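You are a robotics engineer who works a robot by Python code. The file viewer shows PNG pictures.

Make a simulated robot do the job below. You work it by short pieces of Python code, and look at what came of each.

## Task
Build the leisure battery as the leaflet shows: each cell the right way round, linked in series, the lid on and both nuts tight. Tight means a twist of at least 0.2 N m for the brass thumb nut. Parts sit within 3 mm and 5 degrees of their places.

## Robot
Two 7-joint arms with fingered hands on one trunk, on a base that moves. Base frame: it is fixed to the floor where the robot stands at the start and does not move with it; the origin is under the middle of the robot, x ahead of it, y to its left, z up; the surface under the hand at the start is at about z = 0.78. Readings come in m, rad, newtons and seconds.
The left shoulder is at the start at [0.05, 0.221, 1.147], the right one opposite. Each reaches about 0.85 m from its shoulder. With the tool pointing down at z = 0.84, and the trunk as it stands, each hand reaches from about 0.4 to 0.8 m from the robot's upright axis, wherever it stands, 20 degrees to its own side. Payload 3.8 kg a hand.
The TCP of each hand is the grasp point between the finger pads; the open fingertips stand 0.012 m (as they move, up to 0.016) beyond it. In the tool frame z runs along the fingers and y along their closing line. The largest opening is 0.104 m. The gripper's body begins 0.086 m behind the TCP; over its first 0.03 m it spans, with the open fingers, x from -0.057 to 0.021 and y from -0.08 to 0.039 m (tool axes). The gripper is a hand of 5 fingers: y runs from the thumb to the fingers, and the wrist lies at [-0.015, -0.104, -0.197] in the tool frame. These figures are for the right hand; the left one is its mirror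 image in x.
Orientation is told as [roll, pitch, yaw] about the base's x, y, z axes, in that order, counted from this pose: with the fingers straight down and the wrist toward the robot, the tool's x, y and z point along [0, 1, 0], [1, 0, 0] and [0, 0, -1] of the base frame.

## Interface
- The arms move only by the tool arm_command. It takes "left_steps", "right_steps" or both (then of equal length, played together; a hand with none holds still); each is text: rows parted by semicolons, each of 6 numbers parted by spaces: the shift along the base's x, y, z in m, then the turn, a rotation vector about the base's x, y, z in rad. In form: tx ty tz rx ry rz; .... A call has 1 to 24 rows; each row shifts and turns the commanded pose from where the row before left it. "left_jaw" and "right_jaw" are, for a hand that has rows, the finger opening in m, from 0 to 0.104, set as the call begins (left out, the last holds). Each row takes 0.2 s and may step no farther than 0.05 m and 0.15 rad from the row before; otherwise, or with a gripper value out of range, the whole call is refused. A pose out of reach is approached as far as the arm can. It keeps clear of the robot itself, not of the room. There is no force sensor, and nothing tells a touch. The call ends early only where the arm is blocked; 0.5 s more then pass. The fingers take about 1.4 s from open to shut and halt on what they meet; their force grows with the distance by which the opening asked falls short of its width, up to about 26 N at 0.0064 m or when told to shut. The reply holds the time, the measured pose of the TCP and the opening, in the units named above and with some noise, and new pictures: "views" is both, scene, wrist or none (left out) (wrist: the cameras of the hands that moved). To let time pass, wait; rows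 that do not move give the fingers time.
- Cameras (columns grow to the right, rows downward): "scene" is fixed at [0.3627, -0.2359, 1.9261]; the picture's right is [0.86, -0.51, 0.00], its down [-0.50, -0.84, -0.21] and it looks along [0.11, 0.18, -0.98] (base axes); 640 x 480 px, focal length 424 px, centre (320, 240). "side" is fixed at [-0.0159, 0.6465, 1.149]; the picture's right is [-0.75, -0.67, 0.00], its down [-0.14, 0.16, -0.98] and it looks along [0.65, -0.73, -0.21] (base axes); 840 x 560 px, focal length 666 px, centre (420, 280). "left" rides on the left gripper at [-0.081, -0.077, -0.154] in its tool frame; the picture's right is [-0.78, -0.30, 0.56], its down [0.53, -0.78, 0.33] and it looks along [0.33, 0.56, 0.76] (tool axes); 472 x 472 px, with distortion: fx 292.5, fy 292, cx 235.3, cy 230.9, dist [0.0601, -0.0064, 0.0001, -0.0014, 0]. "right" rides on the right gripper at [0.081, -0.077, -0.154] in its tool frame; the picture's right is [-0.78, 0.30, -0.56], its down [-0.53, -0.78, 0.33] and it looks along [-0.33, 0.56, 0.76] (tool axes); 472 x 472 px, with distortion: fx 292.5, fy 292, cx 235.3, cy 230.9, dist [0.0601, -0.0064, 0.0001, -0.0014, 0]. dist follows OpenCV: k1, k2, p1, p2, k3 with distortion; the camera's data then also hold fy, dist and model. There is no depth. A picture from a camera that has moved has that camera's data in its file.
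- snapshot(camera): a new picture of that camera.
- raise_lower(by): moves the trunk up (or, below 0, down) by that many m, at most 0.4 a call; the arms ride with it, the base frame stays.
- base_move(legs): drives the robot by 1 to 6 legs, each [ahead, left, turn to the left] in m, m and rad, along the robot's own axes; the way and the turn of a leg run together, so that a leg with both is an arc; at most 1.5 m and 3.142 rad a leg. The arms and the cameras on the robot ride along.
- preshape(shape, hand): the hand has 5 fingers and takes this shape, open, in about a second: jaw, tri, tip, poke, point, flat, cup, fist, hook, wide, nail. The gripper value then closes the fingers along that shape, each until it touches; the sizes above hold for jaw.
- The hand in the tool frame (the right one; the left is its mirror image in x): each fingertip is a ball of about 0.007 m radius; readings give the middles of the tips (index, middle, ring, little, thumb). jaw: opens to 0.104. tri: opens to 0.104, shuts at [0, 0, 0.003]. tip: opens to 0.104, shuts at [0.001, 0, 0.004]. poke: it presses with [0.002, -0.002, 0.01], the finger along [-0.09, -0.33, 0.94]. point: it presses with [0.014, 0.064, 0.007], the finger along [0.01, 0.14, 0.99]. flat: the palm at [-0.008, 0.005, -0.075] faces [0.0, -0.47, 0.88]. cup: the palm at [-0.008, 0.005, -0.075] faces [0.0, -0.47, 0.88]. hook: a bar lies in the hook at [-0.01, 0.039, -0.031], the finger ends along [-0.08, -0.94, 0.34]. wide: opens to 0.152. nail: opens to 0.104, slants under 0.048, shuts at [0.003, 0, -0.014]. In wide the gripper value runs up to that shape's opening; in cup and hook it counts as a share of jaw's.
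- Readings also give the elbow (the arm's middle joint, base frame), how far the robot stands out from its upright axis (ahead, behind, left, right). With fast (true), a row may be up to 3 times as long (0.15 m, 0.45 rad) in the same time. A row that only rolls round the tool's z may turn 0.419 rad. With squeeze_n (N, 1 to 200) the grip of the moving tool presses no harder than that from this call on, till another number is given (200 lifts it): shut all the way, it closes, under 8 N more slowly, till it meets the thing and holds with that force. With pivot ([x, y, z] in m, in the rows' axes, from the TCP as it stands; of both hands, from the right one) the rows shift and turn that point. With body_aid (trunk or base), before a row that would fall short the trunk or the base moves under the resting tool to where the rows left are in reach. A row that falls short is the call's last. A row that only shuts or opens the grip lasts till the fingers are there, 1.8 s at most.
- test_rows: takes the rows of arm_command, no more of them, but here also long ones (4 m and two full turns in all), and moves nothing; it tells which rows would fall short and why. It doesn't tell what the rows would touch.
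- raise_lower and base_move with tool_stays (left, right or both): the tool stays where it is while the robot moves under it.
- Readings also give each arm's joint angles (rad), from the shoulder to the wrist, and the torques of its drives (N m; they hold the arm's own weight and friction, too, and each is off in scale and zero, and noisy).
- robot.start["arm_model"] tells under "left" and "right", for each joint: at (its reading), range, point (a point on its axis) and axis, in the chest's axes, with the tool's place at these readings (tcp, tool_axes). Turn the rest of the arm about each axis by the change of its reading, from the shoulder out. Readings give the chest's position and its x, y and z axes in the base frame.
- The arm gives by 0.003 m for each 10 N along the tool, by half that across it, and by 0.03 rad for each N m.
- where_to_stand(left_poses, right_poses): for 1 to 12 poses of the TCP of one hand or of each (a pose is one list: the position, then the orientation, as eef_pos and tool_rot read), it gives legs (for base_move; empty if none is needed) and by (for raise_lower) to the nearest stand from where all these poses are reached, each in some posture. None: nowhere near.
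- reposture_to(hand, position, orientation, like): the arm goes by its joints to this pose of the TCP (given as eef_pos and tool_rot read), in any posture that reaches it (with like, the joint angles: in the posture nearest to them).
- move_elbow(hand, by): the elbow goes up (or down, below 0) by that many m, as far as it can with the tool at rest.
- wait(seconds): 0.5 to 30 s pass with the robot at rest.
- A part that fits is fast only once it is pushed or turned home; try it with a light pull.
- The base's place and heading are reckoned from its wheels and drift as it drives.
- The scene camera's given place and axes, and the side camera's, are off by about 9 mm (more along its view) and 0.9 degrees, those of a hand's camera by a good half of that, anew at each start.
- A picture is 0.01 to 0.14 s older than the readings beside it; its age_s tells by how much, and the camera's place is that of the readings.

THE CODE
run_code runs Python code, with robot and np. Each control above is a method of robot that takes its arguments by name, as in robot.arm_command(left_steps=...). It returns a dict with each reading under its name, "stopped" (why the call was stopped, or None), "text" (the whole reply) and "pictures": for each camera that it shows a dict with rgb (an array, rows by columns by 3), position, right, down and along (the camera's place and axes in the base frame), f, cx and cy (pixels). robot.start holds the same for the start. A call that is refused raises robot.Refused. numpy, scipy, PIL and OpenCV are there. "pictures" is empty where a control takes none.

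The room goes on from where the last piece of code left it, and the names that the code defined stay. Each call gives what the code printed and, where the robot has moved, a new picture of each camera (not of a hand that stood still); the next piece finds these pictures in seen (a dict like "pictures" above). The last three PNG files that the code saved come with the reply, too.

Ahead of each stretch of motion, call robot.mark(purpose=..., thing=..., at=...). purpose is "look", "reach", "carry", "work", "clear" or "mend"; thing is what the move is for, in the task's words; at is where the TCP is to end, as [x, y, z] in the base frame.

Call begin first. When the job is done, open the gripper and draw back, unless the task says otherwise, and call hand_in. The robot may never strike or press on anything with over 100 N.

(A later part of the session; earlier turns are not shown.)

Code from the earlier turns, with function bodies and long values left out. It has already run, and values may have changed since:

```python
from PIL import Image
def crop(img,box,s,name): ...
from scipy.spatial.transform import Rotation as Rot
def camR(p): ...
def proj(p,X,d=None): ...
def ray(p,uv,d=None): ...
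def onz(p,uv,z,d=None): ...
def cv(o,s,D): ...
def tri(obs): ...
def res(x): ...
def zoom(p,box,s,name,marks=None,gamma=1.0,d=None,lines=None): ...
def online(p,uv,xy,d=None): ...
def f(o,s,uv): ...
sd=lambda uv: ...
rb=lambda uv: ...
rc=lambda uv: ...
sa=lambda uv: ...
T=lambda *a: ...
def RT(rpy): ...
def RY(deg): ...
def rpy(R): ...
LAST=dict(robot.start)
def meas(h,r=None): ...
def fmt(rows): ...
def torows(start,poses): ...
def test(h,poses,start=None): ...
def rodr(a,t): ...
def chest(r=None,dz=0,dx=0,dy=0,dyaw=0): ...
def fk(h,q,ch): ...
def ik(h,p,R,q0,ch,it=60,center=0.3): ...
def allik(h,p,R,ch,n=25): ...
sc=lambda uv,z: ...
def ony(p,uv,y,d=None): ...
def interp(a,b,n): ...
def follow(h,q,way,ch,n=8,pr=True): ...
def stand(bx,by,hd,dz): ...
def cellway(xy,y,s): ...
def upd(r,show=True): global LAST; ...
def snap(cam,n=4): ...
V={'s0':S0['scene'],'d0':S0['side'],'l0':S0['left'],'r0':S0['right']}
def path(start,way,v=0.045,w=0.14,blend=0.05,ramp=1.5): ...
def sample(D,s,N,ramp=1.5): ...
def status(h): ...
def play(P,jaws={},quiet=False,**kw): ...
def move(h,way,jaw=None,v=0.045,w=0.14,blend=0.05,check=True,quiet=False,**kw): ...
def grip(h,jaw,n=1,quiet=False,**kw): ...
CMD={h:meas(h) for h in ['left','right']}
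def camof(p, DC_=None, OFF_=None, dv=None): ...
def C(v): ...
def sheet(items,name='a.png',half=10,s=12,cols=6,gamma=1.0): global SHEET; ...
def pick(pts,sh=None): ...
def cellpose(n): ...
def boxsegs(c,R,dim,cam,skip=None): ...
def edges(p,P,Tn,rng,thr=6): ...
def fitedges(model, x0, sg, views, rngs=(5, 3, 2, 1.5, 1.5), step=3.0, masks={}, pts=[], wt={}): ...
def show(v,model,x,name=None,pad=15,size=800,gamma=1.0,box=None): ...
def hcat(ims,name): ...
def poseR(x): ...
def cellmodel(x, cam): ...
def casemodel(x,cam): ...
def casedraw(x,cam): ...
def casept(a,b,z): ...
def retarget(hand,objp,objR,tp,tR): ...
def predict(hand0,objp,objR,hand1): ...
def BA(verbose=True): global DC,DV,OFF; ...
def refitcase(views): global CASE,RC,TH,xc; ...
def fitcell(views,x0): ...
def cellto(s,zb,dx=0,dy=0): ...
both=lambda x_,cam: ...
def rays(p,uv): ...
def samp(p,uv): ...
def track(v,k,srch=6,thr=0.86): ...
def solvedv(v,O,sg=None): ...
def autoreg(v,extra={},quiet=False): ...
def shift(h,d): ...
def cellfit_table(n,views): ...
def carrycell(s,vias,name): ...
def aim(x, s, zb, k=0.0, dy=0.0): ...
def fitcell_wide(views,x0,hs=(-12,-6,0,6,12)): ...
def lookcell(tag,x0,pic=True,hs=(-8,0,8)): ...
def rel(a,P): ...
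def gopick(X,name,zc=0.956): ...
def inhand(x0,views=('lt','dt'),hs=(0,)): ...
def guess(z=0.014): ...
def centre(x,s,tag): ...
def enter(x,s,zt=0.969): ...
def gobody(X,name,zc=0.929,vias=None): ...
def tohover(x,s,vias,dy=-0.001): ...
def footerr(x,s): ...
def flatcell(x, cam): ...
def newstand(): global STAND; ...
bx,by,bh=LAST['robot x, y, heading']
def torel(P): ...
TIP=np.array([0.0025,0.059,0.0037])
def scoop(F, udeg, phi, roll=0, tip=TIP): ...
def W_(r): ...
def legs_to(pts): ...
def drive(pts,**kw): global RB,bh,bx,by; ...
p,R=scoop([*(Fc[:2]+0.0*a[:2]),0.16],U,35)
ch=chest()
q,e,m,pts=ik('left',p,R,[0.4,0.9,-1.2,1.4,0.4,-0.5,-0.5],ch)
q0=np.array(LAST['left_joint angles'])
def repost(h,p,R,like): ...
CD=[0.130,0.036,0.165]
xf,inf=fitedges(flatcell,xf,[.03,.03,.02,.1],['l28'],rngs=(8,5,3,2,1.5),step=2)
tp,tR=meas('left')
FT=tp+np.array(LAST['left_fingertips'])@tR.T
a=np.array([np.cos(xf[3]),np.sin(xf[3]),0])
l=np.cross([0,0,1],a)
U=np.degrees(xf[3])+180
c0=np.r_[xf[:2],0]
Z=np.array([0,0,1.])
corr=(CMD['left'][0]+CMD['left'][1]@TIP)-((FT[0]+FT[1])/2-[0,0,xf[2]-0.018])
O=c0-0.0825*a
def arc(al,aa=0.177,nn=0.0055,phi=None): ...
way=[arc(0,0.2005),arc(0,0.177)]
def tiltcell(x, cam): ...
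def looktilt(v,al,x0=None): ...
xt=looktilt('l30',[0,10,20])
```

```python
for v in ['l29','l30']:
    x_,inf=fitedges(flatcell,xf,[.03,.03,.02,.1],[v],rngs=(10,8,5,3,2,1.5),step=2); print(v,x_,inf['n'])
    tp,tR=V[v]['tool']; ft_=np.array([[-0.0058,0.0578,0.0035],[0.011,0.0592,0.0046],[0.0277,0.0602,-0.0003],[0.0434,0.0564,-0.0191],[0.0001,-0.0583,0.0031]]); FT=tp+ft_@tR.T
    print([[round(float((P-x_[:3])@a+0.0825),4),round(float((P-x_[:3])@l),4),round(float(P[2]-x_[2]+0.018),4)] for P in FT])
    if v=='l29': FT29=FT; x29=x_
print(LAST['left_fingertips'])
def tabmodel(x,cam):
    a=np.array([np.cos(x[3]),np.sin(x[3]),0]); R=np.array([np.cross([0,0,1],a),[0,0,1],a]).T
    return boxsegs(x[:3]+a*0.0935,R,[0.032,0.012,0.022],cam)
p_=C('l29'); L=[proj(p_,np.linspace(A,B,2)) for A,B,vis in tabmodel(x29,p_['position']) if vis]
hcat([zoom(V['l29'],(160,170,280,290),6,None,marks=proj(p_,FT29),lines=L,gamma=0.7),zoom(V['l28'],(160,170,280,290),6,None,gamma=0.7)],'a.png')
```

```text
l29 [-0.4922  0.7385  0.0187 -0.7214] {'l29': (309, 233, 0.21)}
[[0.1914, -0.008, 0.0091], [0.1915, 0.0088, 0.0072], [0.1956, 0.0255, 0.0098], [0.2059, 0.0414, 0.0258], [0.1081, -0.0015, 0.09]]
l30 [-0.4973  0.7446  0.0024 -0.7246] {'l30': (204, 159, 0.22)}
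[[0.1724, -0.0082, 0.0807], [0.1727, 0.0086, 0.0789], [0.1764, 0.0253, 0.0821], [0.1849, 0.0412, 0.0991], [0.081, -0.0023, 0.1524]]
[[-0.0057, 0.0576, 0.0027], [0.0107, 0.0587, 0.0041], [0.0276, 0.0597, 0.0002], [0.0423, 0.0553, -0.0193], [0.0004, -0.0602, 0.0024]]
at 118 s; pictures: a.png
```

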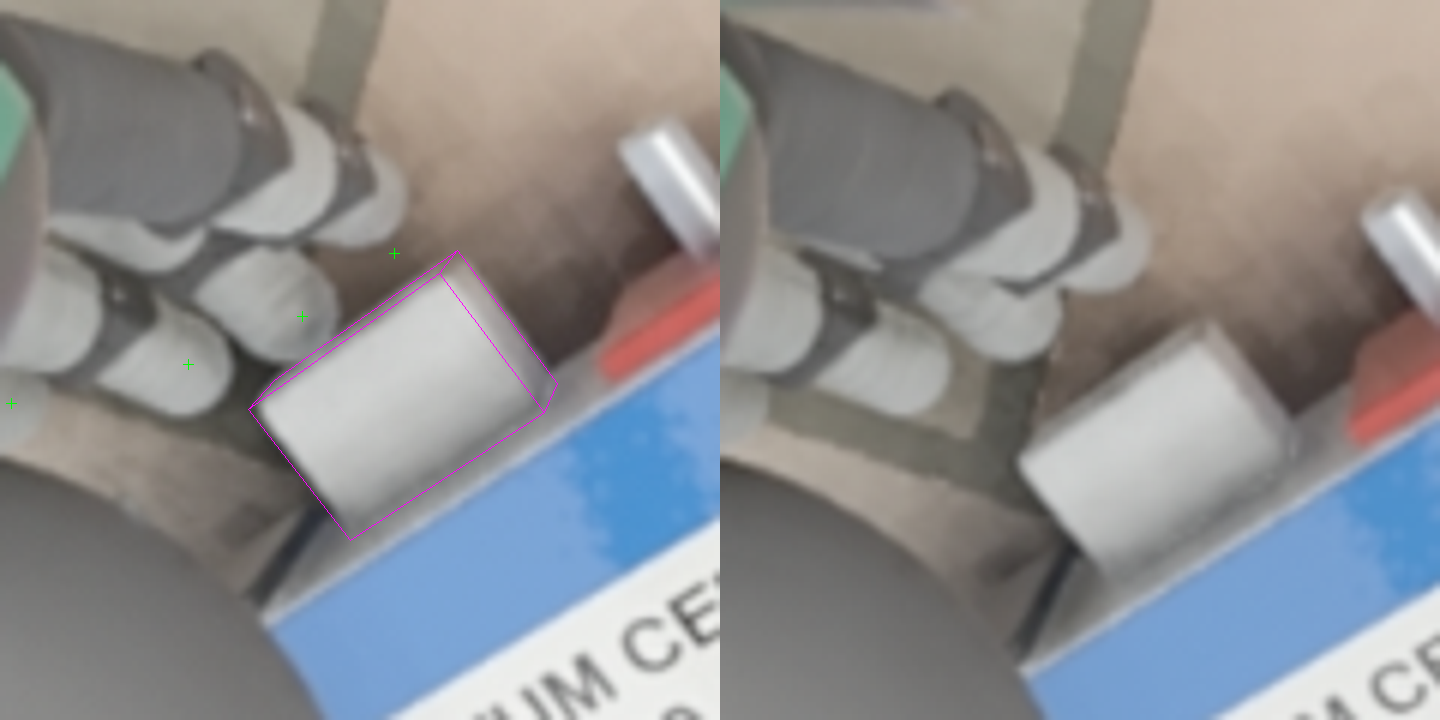

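```python
def flat3(x,cam): return flatcell(np.array([x[0],x[1],0.018,x[2]]),cam)
for v in ['l27','l28','l29','l30']:
    best=None
    for d in [-0.01,0,0.01]:
        x_,inf=fitedges(flat3,[xf[0]+d*a[0],xf[1]+d*a[1],xf[3]],[.03,.03,.1],[v],rngs=(8,5,3,2,1.5),step=2)
        if best is None or inf['n'][v][1]>best[1][1]: best=(x_,inf['n'][v])
    print(v,best)
x30=best[0]
x_,inf=fitedges(flatcell,[x30[0],x30[1],0.018,x30[2]],[.03,.03,.02,.1],['l30'],rngs=(5,3,2,1.5),step=2); print(x_,inf['n'])
hcat([show('l30',flat3,x30,size=700,pad=40),show('l30',flatcell,x_,size=700,pad=40)],'a.png')
```

```text
l27 (array([-0.494 ,  0.7395, -0.7239]), (260, 244, 0.2))
l28 (array([-0.4917,  0.7363, -0.7206]), (298, 192, 0.27))
l29 (array([-0.4925,  0.7388, -0.7198]), (309, 230, 0.31))
l30 (array([-0.5025,  0.7448, -0.7241]), (267, 193, 0.21))
[-0.5025  0.7446  0.0194 -0.7237] {'l30': (269, 243, 0.13)}
at 118 s; pictures: a.png
```

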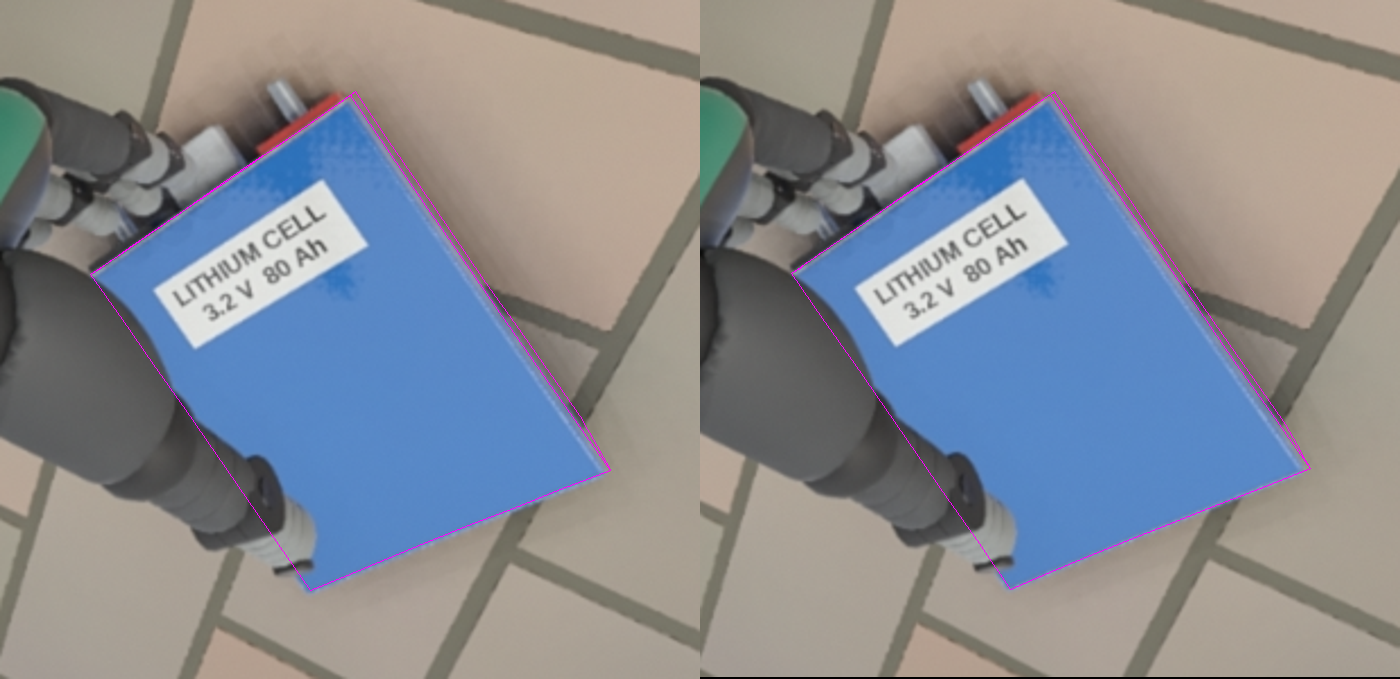

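```python
xf=np.array([x30[0]+0.001,x30[1]-0.001,0.018,x30[2]])
def setframe(xf):
    global a,l,U,c0,O
    a=np.array([np.cos(xf[3]),np.sin(xf[3]),0]); l=np.cross(Z,a); U=np.degrees(xf[3])+180; c0=np.r_[xf[:2],0]; O=c0-0.0825*a
setframe(xf)
def tippose(aa,z,phi=48,lat=0): return scoop(O+aa*a+z*Z+lat*l+corr,U,phi)
way=[tippose(0.2,0.04),tippose(0.2,0.0105)]
print(test('left',way+[tippose(0.19,0.009),tippose(0.16,0.02,50),tippose(0.14,0.05,52)]))
move('left',way,v=0.02,blend=0.02)
def lookflat(v):
    V[v]=snap('left',3)
    x_,inf=fitedges(flatcell,xf,[.03,.03,.02,.1],[v],rngs=(8,5,3,2,1.5),step=2)
    tp,tR=V[v]['tool']; FT=tp+np.array(LAST['left_fingertips'])@tR.T
    print(v,x_,inf['n'],[[round(float((P-x_[:3])@a+0.0825),4),round(float((P-x_[:3])@l),4),round(float(P[2]-x_[2]+0.018),4)] for P in FT[:3]],FT[:3,2],LAST['left_fingertips'][:3])
    p_=C(v); L=[proj(p_,np.linspace(A,B,2)) for A,B,vis in tabmodel(x_,p_['position']) if vis]
    zoom(V[v],(160,170,280,290),6,'a.png',marks=proj(p_,FT),lines=L,gamma=0.7); return x_
x31=lookflat('l31')
```

```text
every row is in reach
left fingertips at the last pose, as now bent (base frame): [[-0.463, 0.701, 0.049], [-0.452, 0.714, 0.048], [-0.438, 0.724, 0.049], [-0.419, 0.727, 0.064], [-0.513, 0.753, 0.143]]
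t 119.7 rows 5
left pos [-0.4418  0.6894  0.0554] rpy [ -0.86  47.9  -42.  ] err mm [-2.  -2.2 -3.1] deg [-0.5   0.31  0.13] w 0.102 
   q [0.529, 0.4, -1.1, 0.553, 0.309, -0.391, -0.614] tq [2.97, 3.59, 1.46, -0.7, -0.15, 0.06, -0.27] elbow [-0.4258, 0.6138, 0.5871]
l31 [-0.5009  0.7455  0.0168 -0.7184] {'l31': (306, 191, 0.32)} [[0.2006, -0.0089, 0.0121], [0.2002, 0.0075, 0.0102], [0.2038, 0.0244, 0.0119]] [0.0109 0.009  0.0107] [[-0.0057, 0.0576, 0.0027], [0.0107, 0.0587, 0.0041], [0.0276, 0.0597, 0.0002]]
at 120 s; pictures: scene, left, side, a.png
```

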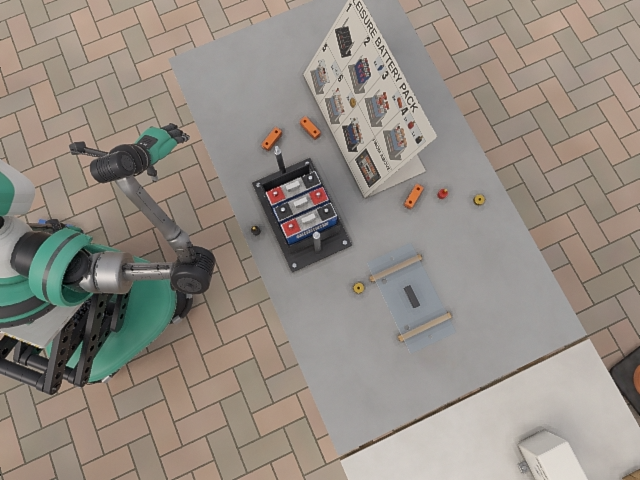

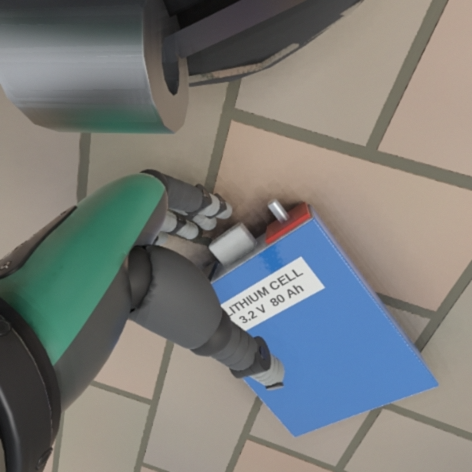

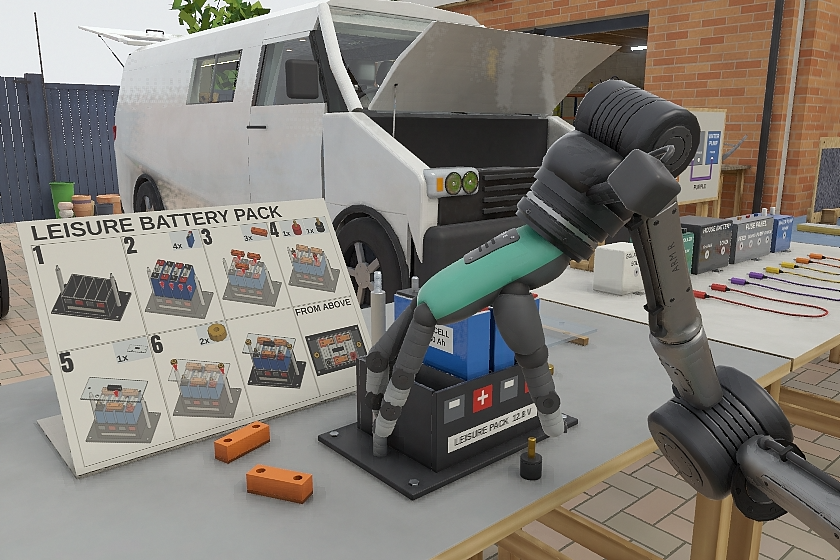

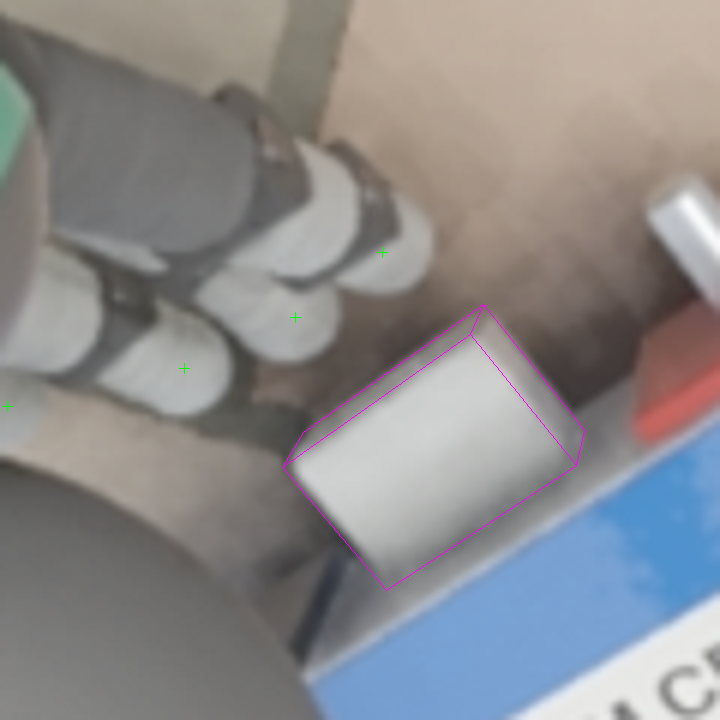

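```python
move('left',[tippose(0.194,0.009),tippose(0.183,0.009)],v=0.005,blend=0.002)
x32=lookflat('l32'); im1=Image.open('a.png').copy()
move('left',[tippose(0.172,0.015,49),tippose(0.158,0.03,51)],v=0.006,blend=0.005)
V['l33']=snap('left',3)
best=None
for d in [0,0.01,0.02]:
  for t in [0,6]:
    x,inf=fitedges(tiltcell,[*(O-d*a),xf[3],np.radians(t),0],[.02,.02,.002,.05,.1,.02],['l33'],rngs=(10,6,3,2,1.5),step=3); s=inf['n']['l33'][1]
    if best is None or s>best[0]: best=(s,x,inf)
xt=best[1]; print((xt[:3]-O)@np.array([a,l,Z]).T,np.degrees(xt[3:]),best[2]['n'])
hcat([im1,show('l33',tiltcell,xt,size=720,pad=60)],'a.png')
```

```text
t 121.1 rows 5
left pos [-0.4502  0.6986  0.0542] rpy [ -0.57  47.15 -42.  ] err mm [ 2.3 -4.3 -2.8] deg [-0.85 -0.37 -0.09] w 0.1038 
   q [0.545, 0.393, -1.11, 0.483, 0.405, -0.328, -0.707] tq [1.39, 8.41, 1.44, -3.22, -0.45, -0.75, -0.3] elbow [-0.4248, 0.6165, 0.5848]
l32 [-0.4998  0.7456  0.018  -0.7198] {'l32': (309, 216, 0.24)} [[0.1903, -0.009, 0.0094], [0.1895, 0.0076, 0.0083], [0.1913, 0.0249, 0.0101]] [0.0095 0.0083 0.0101] [[-0.0063, 0.0597, 0.0015], [0.0103, 0.0599, 0.0028], [0.0276, 0.0597, 0.0002]]
t 123.0 rows 7
left pos [-0.4685  0.7149  0.0763] rpy [ -0.74  50.02 -42.11] err mm [ 0.9 -2.9 -3.6] deg [-1.01 -0.42 -0.05] w 0.1025 
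   q [0.476, 0.539, -1.079, 0.737, 0.286, -0.461, -0.581] tq [1.71, 9.27, 2.57, -2.37, -0.46, -1.04, -0.23] elbow [-0.4594, 0.6371, 0.6016]
[-0.0324  0.0036 -0.0028] [-41.7966  -3.0492   2.7808] {'l33': (233, 146, 0.39)}
at 123 s; pictures: scene, left, side, a.png
```

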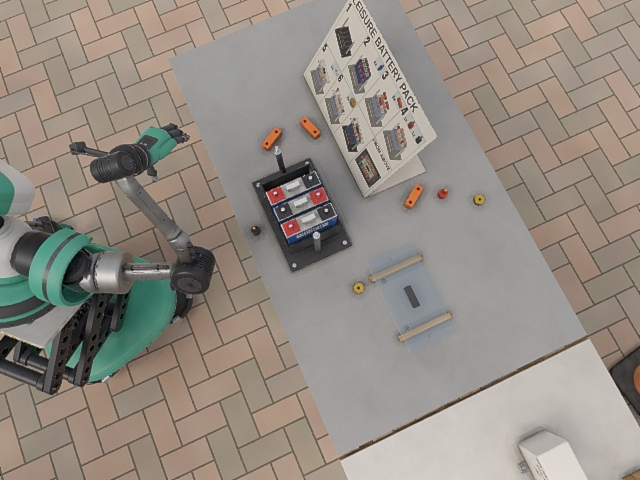

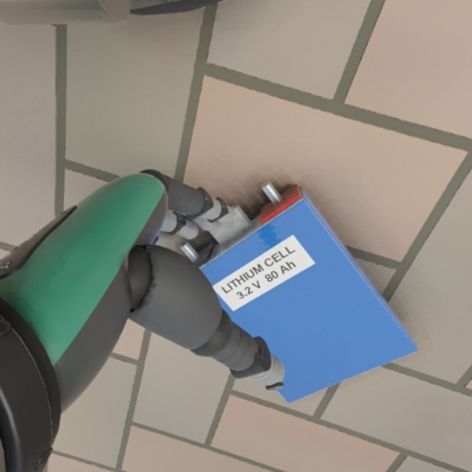

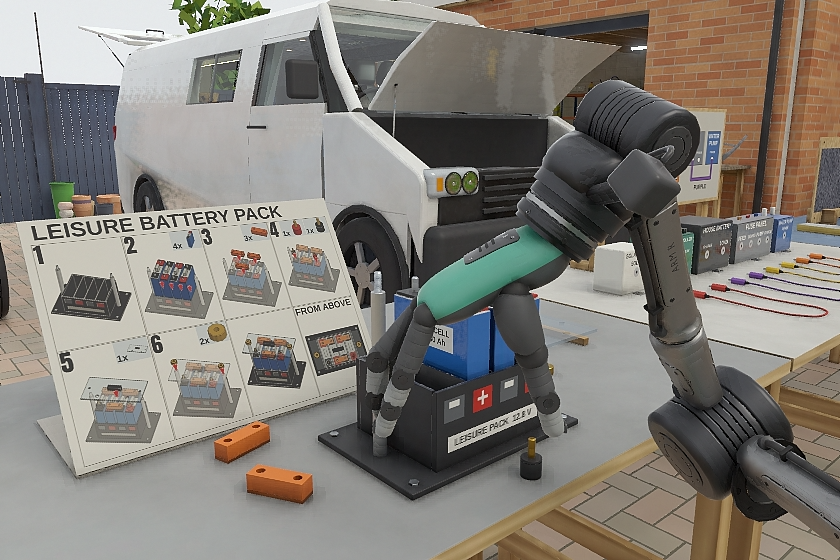

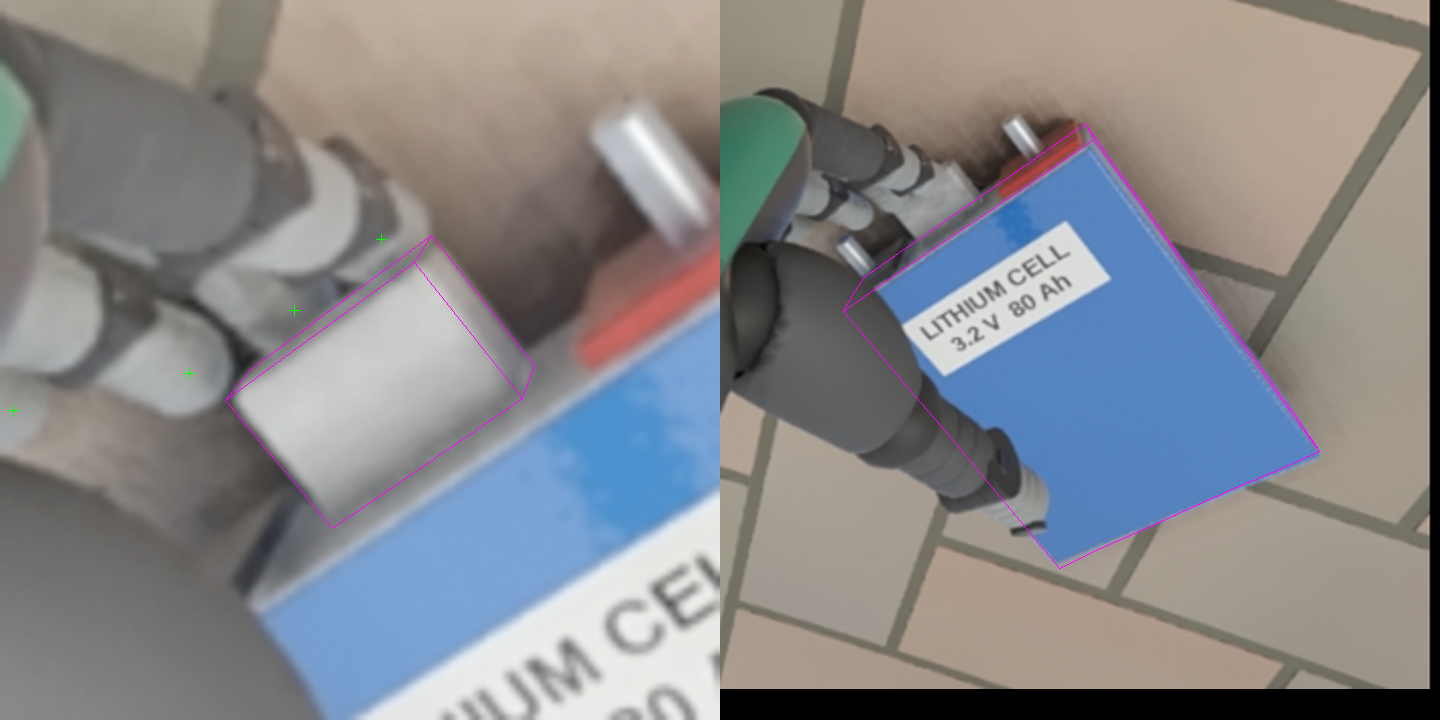

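```python
def fittilt(v,ds,ts,O0=None,hd=None):
    O0=O if O0 is None else O0; hd=xf[3] if hd is None else hd; res=[]
    for d in ds:
        for t in ts:
            x,inf=fitedges(tiltcell,[*(O0-d*a),hd,np.radians(t),0],[.02,.02,.001,.05,.1,.01],[v],rngs=(7,4,2,1.5),step=4); res.append((inf['n'][v][1],x))
    res.sort(key=lambda r:-r[0])
    x,inf=fitedges(tiltcell,res[0][1],[.02,.02,.002,.05,.1,.02],[v],rngs=(3,2,1.5),step=2)
    tp,tR=V[v]['tool']; FT=tp+np.array(LAST['left_fingertips'])@tR.T
    Q=Rot.from_euler('z',x[3]).as_matrix()@Rot.from_euler('y',-x[4]).as_matrix()@Rot.from_euler('x',x[5]).as_matrix()
    print(v,'pivot',((x[:3]-O)@np.array([a,l,Z]).T).round(4),'deg',np.degrees(x[3:]).round(1),inf['n'],[r[0] for r in res[:4]],'\n tips (along,lat,normal)',((FT-x[:3])@Q).round(4).tolist()); return x
xt=fittilt('l33',[0.015,0.025,0.035],[0,4,8])
hcat([zoom(V['l33'],(160,170,300,310),5,None,gamma=0.7),show('l33',tiltcell,xt,size=720,pad=60)],'a.png')
```

```text
l33 pivot [-0.0207  0.003   0.0048] deg [-42.3   3.6   3. ] {'l33': (269, 175, 0.36)} [119, 118, 114, 114] 
 tips (along,lat,normal) [[0.1811, -0.0054, 0.0144], [0.1831, 0.011, 0.0115], [0.1861, 0.0275, 0.0123], [0.199, 0.0433, 0.0265], [0.1136, 0.0052, 0.109]]
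at 123 s; pictures: a.png
```

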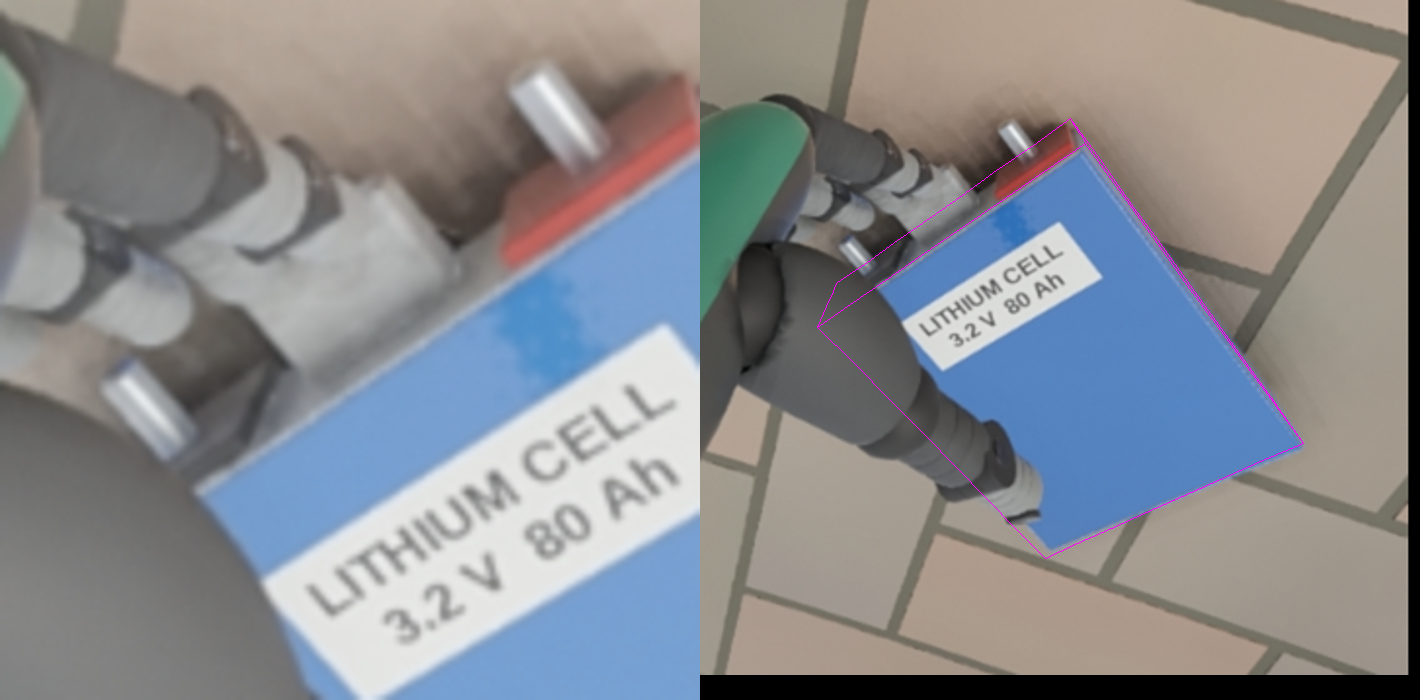

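```python
def fitflat(v,ds,x0=None):
    x0=xf if x0 is None else x0; res=[]
    for d in ds:
        x_,inf=fitedges(flatcell,[x0[0]-d*a[0],x0[1]-d*a[1],0.018,x0[3]],[.03,.03,.003,.1],[v],rngs=(8,5,3,2,1.5),step=3); res.append((inf['n'][v][1],inf['n'][v][0],x_))
    res.sort(key=lambda r:-r[0]); print(v,res[0]); return res[0][2]
x33=fitflat('l33',[0.015,0.022,0.03,0.038])
tp,tR=meas('left'); FT=tp+np.array(LAST['left_fingertips'])@tR.T; print(((FT-x33[:3])@np.array([a,l,Z]).T+[0.0825,0,0.018]).round(4))
move('left',[tippose(0.19,0.03,48)],v=0.015,quiet=True)
tgt=W_([0.045,0.022,0]); drive([(tgt[0],tgt[1],np.degrees(bh))])
V['l34']=snap('left',3); xf=fitflat('l34',[-0.005,0.005],x33); xf[2]=0.018; setframe(xf)
print(torel(O+0.187*a+0.045*l)); status('left')
show('l34',flatcell,xf,'a.png',size=720,pad=60)
```

```text
l33 (135, 176, array([-0.5282,  0.7712,  0.0153, -0.7271]))
[[ 0.1973 -0.0084  0.033 ]
 [ 0.1997  0.0081  0.0311]
 [ 0.2028  0.0245  0.0329]
 [ 0.2149  0.0394  0.0487]
 [ 0.124  -0.0018  0.1236]]
t 126.0 stopped: None
[-0.329, 0.3166, 0.71] [0.559, 0.378, 0.44, 0.572]
l34 (201, 242, array([-0.5223,  0.7649,  0.019 , -0.7196]))
[0.2049 0.3688 0.    ]
left pos [-0.4318  0.7429  0.0742] rpy [ -0.74  48.07 -41.88] err mm [0. 0. 0.] deg [0. 0. 0.] w 0.1031 
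   q [0.466, 0.529, -1.073, 0.784, 0.272, -0.48, -0.567] tq [2.09, 4.78, 2.21, -0.72, -0.18, 0.1, -0.19] elbow [-0.4429, 0.6781, 0.6029]
at 126 s; pictures: scene, right, left, side, a.png
```

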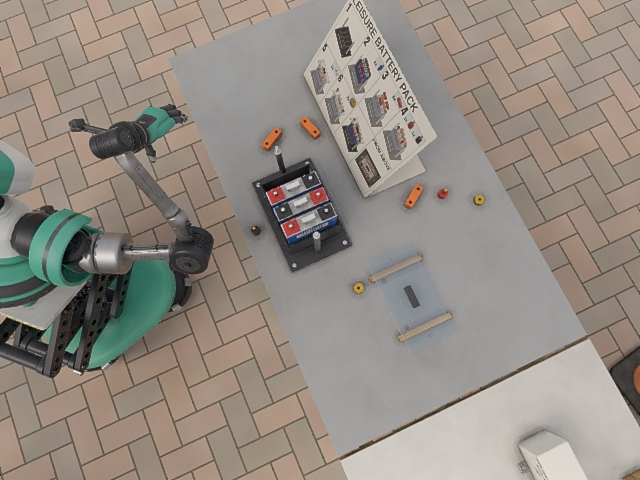

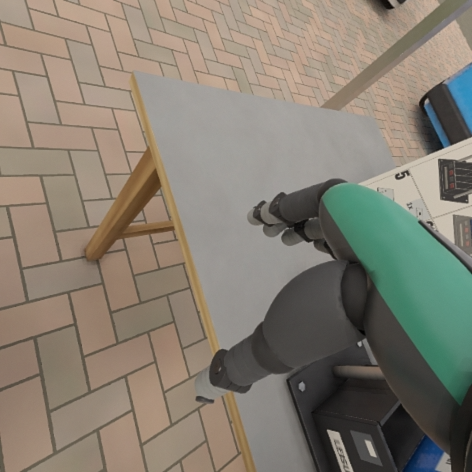

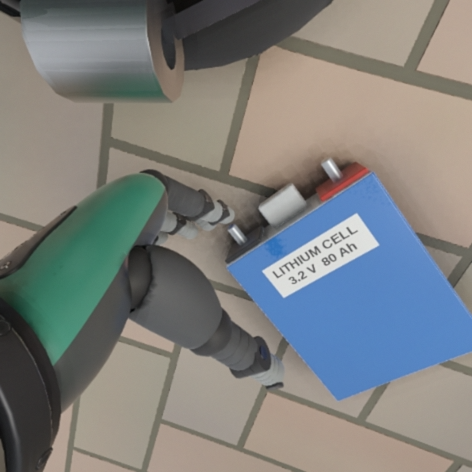

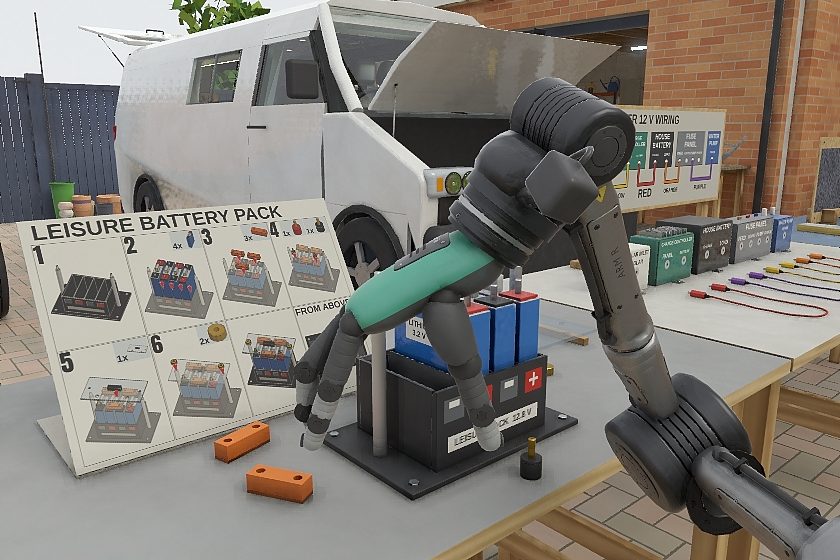

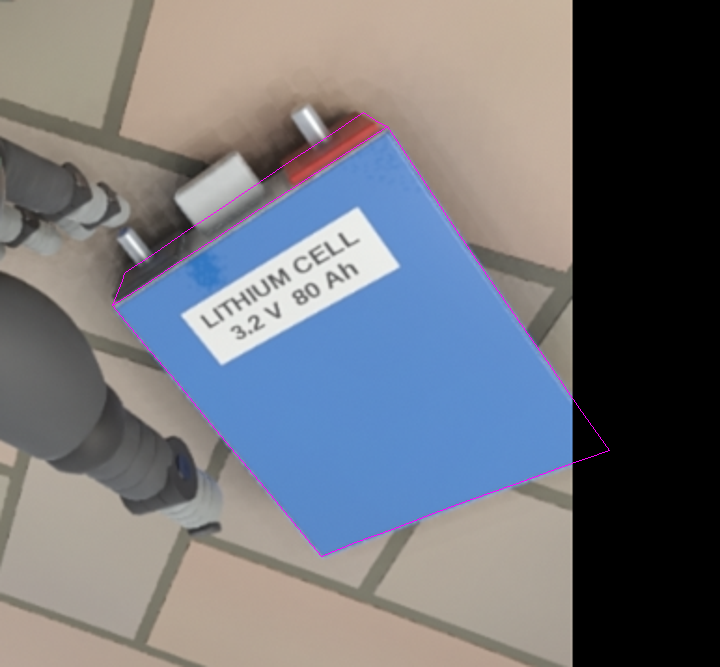

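```python
corr=np.zeros(3)
print(test('left',[tippose(0.2,0.0105,50,0.045),tippose(0.18,0.008,50,0.045),tippose(0.17,0.05,55,0.045)]))
move('left',[tippose(0.2,0.0105,50,0.045)],v=0.012)
def lookflat(v):
    V[v]=snap('left',3)
    x_,inf=fitedges(flatcell,xf,[.03,.03,.02,.1],[v],rngs=(8,5,3,2,1.5),step=2)
    tp,tR=V[v]['tool']; FT=tp+np.array(LAST['left_fingertips'])@tR.T
    print(v,x_,inf['n'],[[round(float((P-x_[:3])@a+0.0825),4),round(float((P-x_[:3])@l),4),round(float(P[2]-x_[2]+0.018),4)] for P in FT[:3]],FT[:3,2],LAST['left_fingertips'][:3])
    p_=C(v); L=[proj(p_,np.linspace(A,B,2)) for A,B,vis in tabmodel(x_,p_['position']) if vis]+[proj(p_,[x_[:3]+0.045*l+0.085*a,x_[:3]+0.045*l+0.125*a])]
    zoom(V[v],(160,160,280,280),6,'a.png',marks=proj(p_,FT),lines=L,gamma=0.7); return x_
x35=lookflat('l35')
```

```text
every row is in reach
left fingertips at the last pose, as now bent (base frame): [[-0.435, 0.736, 0.052], [-0.422, 0.746, 0.048], [-0.408, 0.757, 0.05], [-0.388, 0.759, 0.064], [-0.479, 0.782, 0.147]]
t 127.8 rows 3
left pos [-0.4336  0.7411  0.0562] rpy [ -0.11  50.02 -41.54] err mm [-1.3 -1.4 -1.9] deg [-0.04  0.06 -0.22] w 0.1031 
   q [0.527, 0.38, -1.079, 0.504, 0.243, -0.386, -0.576] tq [2.57, 3.53, 1.92, -0.9, -0.2, -0.04, -0.22] elbow [-0.4038, 0.6572, 0.5889]
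l35 [-0.5221  0.7634  0.017  -0.7202] {'l35': (251, 185, 0.25)} [[0.1951, 0.0356, 0.0137], [0.1989, 0.0525, 0.0094], [0.2021, 0.0689, 0.0113]] [0.0127 0.0084 0.0103] [[-0.0058, 0.0535, 0.0039], [0.0112, 0.0592, 0.0038], [0.0276, 0.0597, 0.0002]]
at 128 s; pictures: scene, left, side, a.png
```

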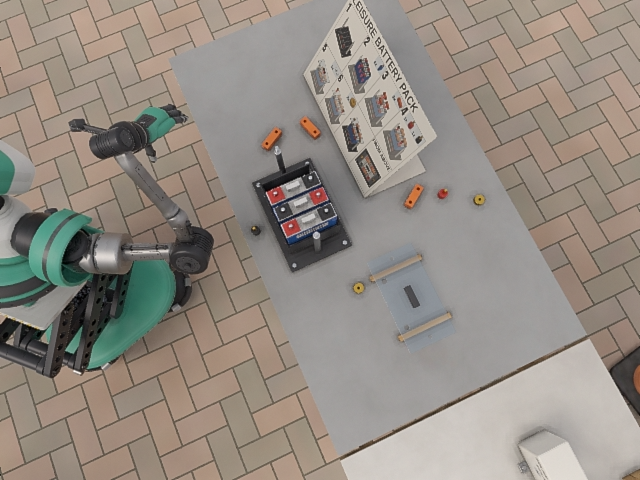

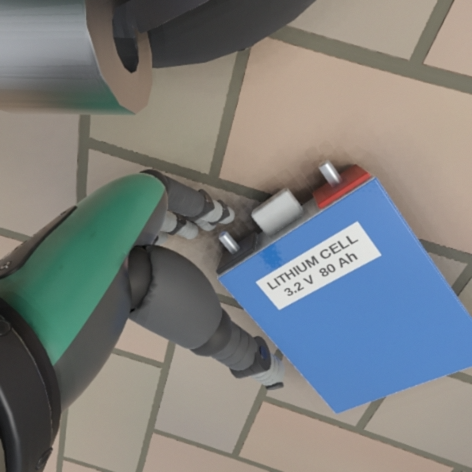

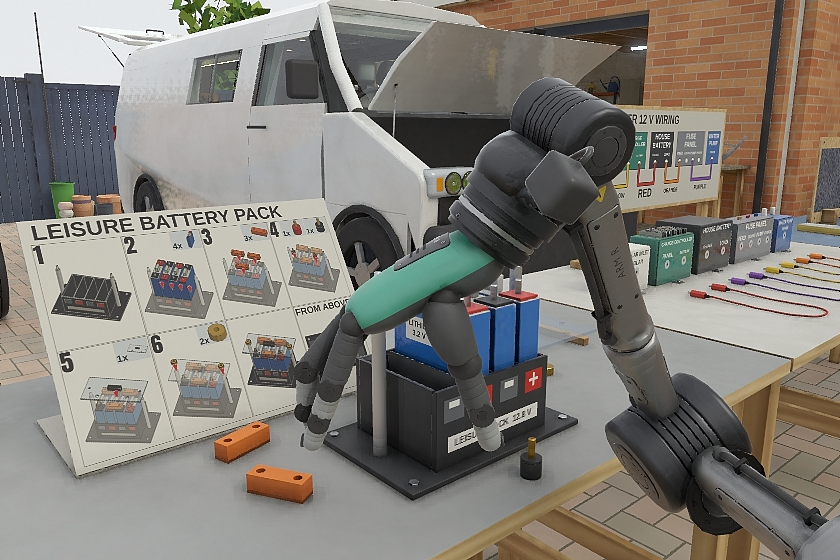

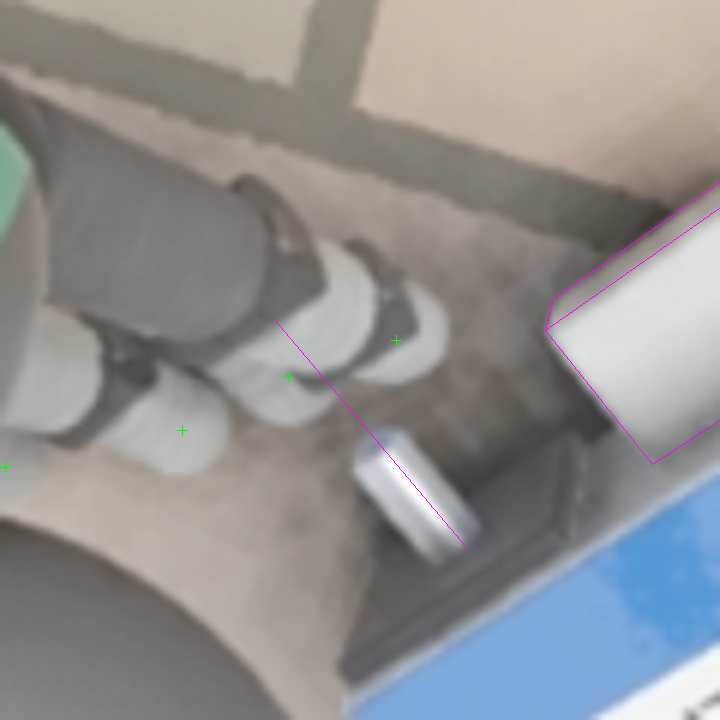

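```python
r=upd(robot.preshape(shape='jaw',hand='left')); print(r['left_fingertips']); status('left')
x36=lookflat('l36')
```

```text
t 128.7 stopped: None
[[-0.0058, 0.0535, 0.0039], [0.0112, 0.0592, 0.0038], [0.0276, 0.0597, 0.0002], [0.0423, 0.0553, -0.0193], [0.0004, -0.0602, 0.0024]]
left pos [-0.4343  0.7422  0.0565] rpy [ -0.23  49.85 -41.54] err mm [-2.  -0.3 -1.6] deg [-0.21 -0.02 -0.13] w 0.1031 
   q [0.527, 0.38, -1.079, 0.506, 0.241, -0.387, -0.576] tq [2.46, 4.11, 1.56, -0.77, -0.24, -0.06, -0.17] elbow [-0.4038, 0.6572, 0.5889]
l36 [-0.5221  0.7634  0.017  -0.72  ] {'l36': (244, 182, 0.26)} [[0.194, 0.0359, 0.0141], [0.1978, 0.0529, 0.0098], [0.2009, 0.0693, 0.0117]] [0.0131 0.0088 0.0107] [[-0.0058, 0.0535, 0.0039], [0.0112, 0.0592, 0.0038], [0.0276, 0.0597, 0.0002]]
at 129 s; pictures: scene, side, a.png
```

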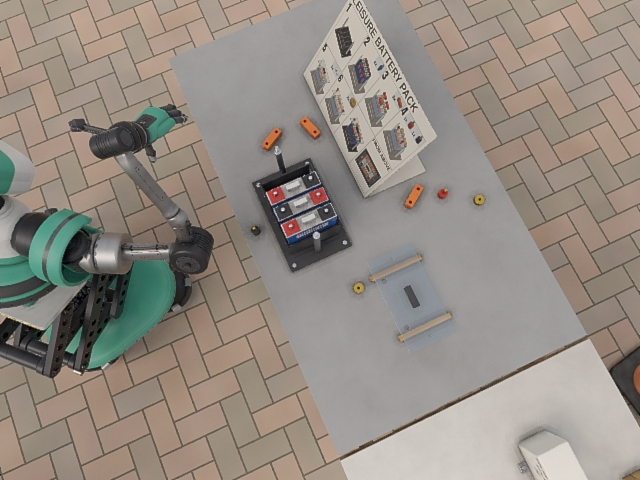

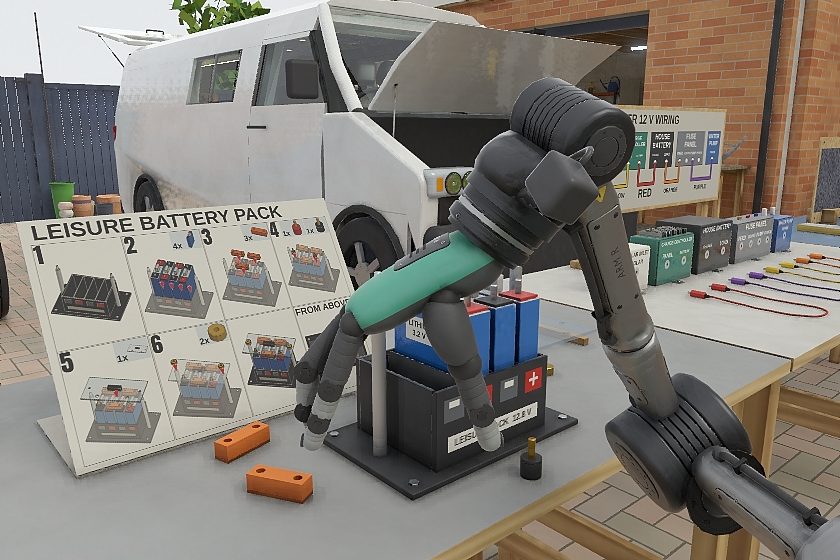

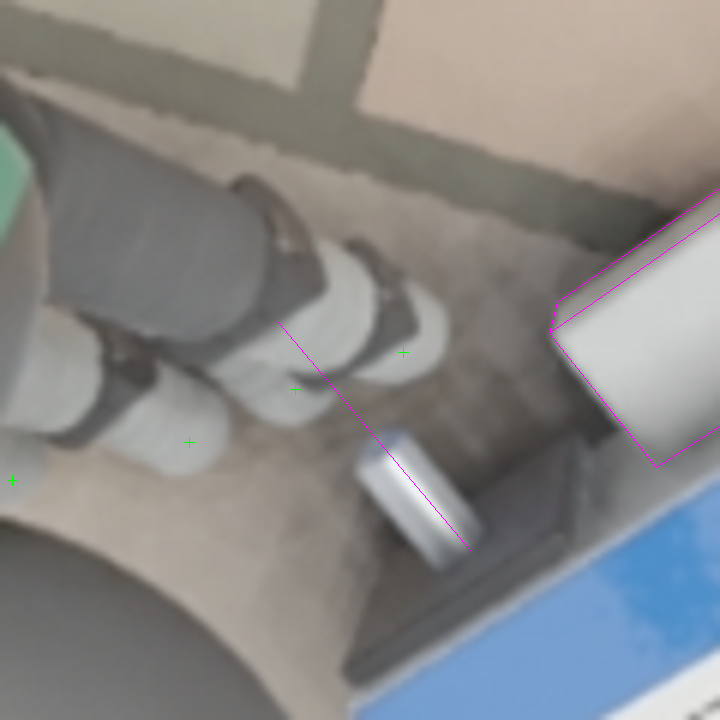

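```python
def tippose(aa,z,phi=50,lat=0.045,roll=-5): return scoop(O+aa*a+z*Z+lat*l+corr,U,phi,roll)
move('left',[tippose(0.196,0.0095),tippose(0.18,0.0095)],v=0.005,blend=0.002)
x37=lookflat('l37'); im1=Image.open('a.png').copy()
move('left',[tippose(0.175,0.018,52),tippose(0.167,0.04,55)],v=0.007,blend=0.005)
V['l38']=snap('left',3); xt=fittilt('l38',[0,0.008,0.016],[0,5,10])
hcat([im1,show('l38',tiltcell,xt,size=720,pad=60)],'a.png')
```

```text
t 130.1 rows 6
left pos [-0.4509  0.7508  0.0557] rpy [  7.73  49.79 -35.41] err mm [-0.8 -1.8 -1. ] deg [ 0.02  0.05 -0.09] w 0.1032 
   q [0.475, 0.393, -1.021, 0.496, -0.063, -0.305, -0.312] tq [1.63, 4.65, 1.37, -1.16, -0.16, -0.04, -0.28] elbow [-0.4155, 0.6538, 0.5881]
l37 [-0.5221  0.7639  0.0175 -0.7196] {'l37': (261, 208, 0.2)} [[0.176, 0.035, 0.0123], [0.1798, 0.0523, 0.0095], [0.1829, 0.0685, 0.0129]] [0.0118 0.009  0.0124] [[-0.0058, 0.0535, 0.0039], [0.0112, 0.0592, 0.0038], [0.0276, 0.0597, 0.0002]]
t 132.0 rows 7
left pos [-0.455   0.7538  0.0874] rpy [  8.42  53.8  -35.01] err mm [ 1.8 -4.4 -2.6] deg [-0.62 -0.65 -0.67] w 0.1006 
   q [0.374, 0.55, -0.997, 0.855, -0.082, -0.552, -0.283] tq [0.17, 9.14, 2.58, -2.23, -0.48, -1.29, -0.3] elbow [-0.4627, 0.6702, 0.6063]
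l38 pivot [-0.0001 -0.001  -0.0015] deg [-41.3   0.9   0.3] {'l38': (286, 230, 0.15)} [164, 161, 146, 139] 
 tips (along,lat,normal) [[0.1731, 0.0347, 0.0374], [0.1734, 0.0522, 0.0373], [0.1762, 0.0688, 0.0399], [0.1898, 0.0821, 0.0558], [0.1052, 0.0345, 0.1343]]
at 132 s; pictures: scene, left, side, a.png
```

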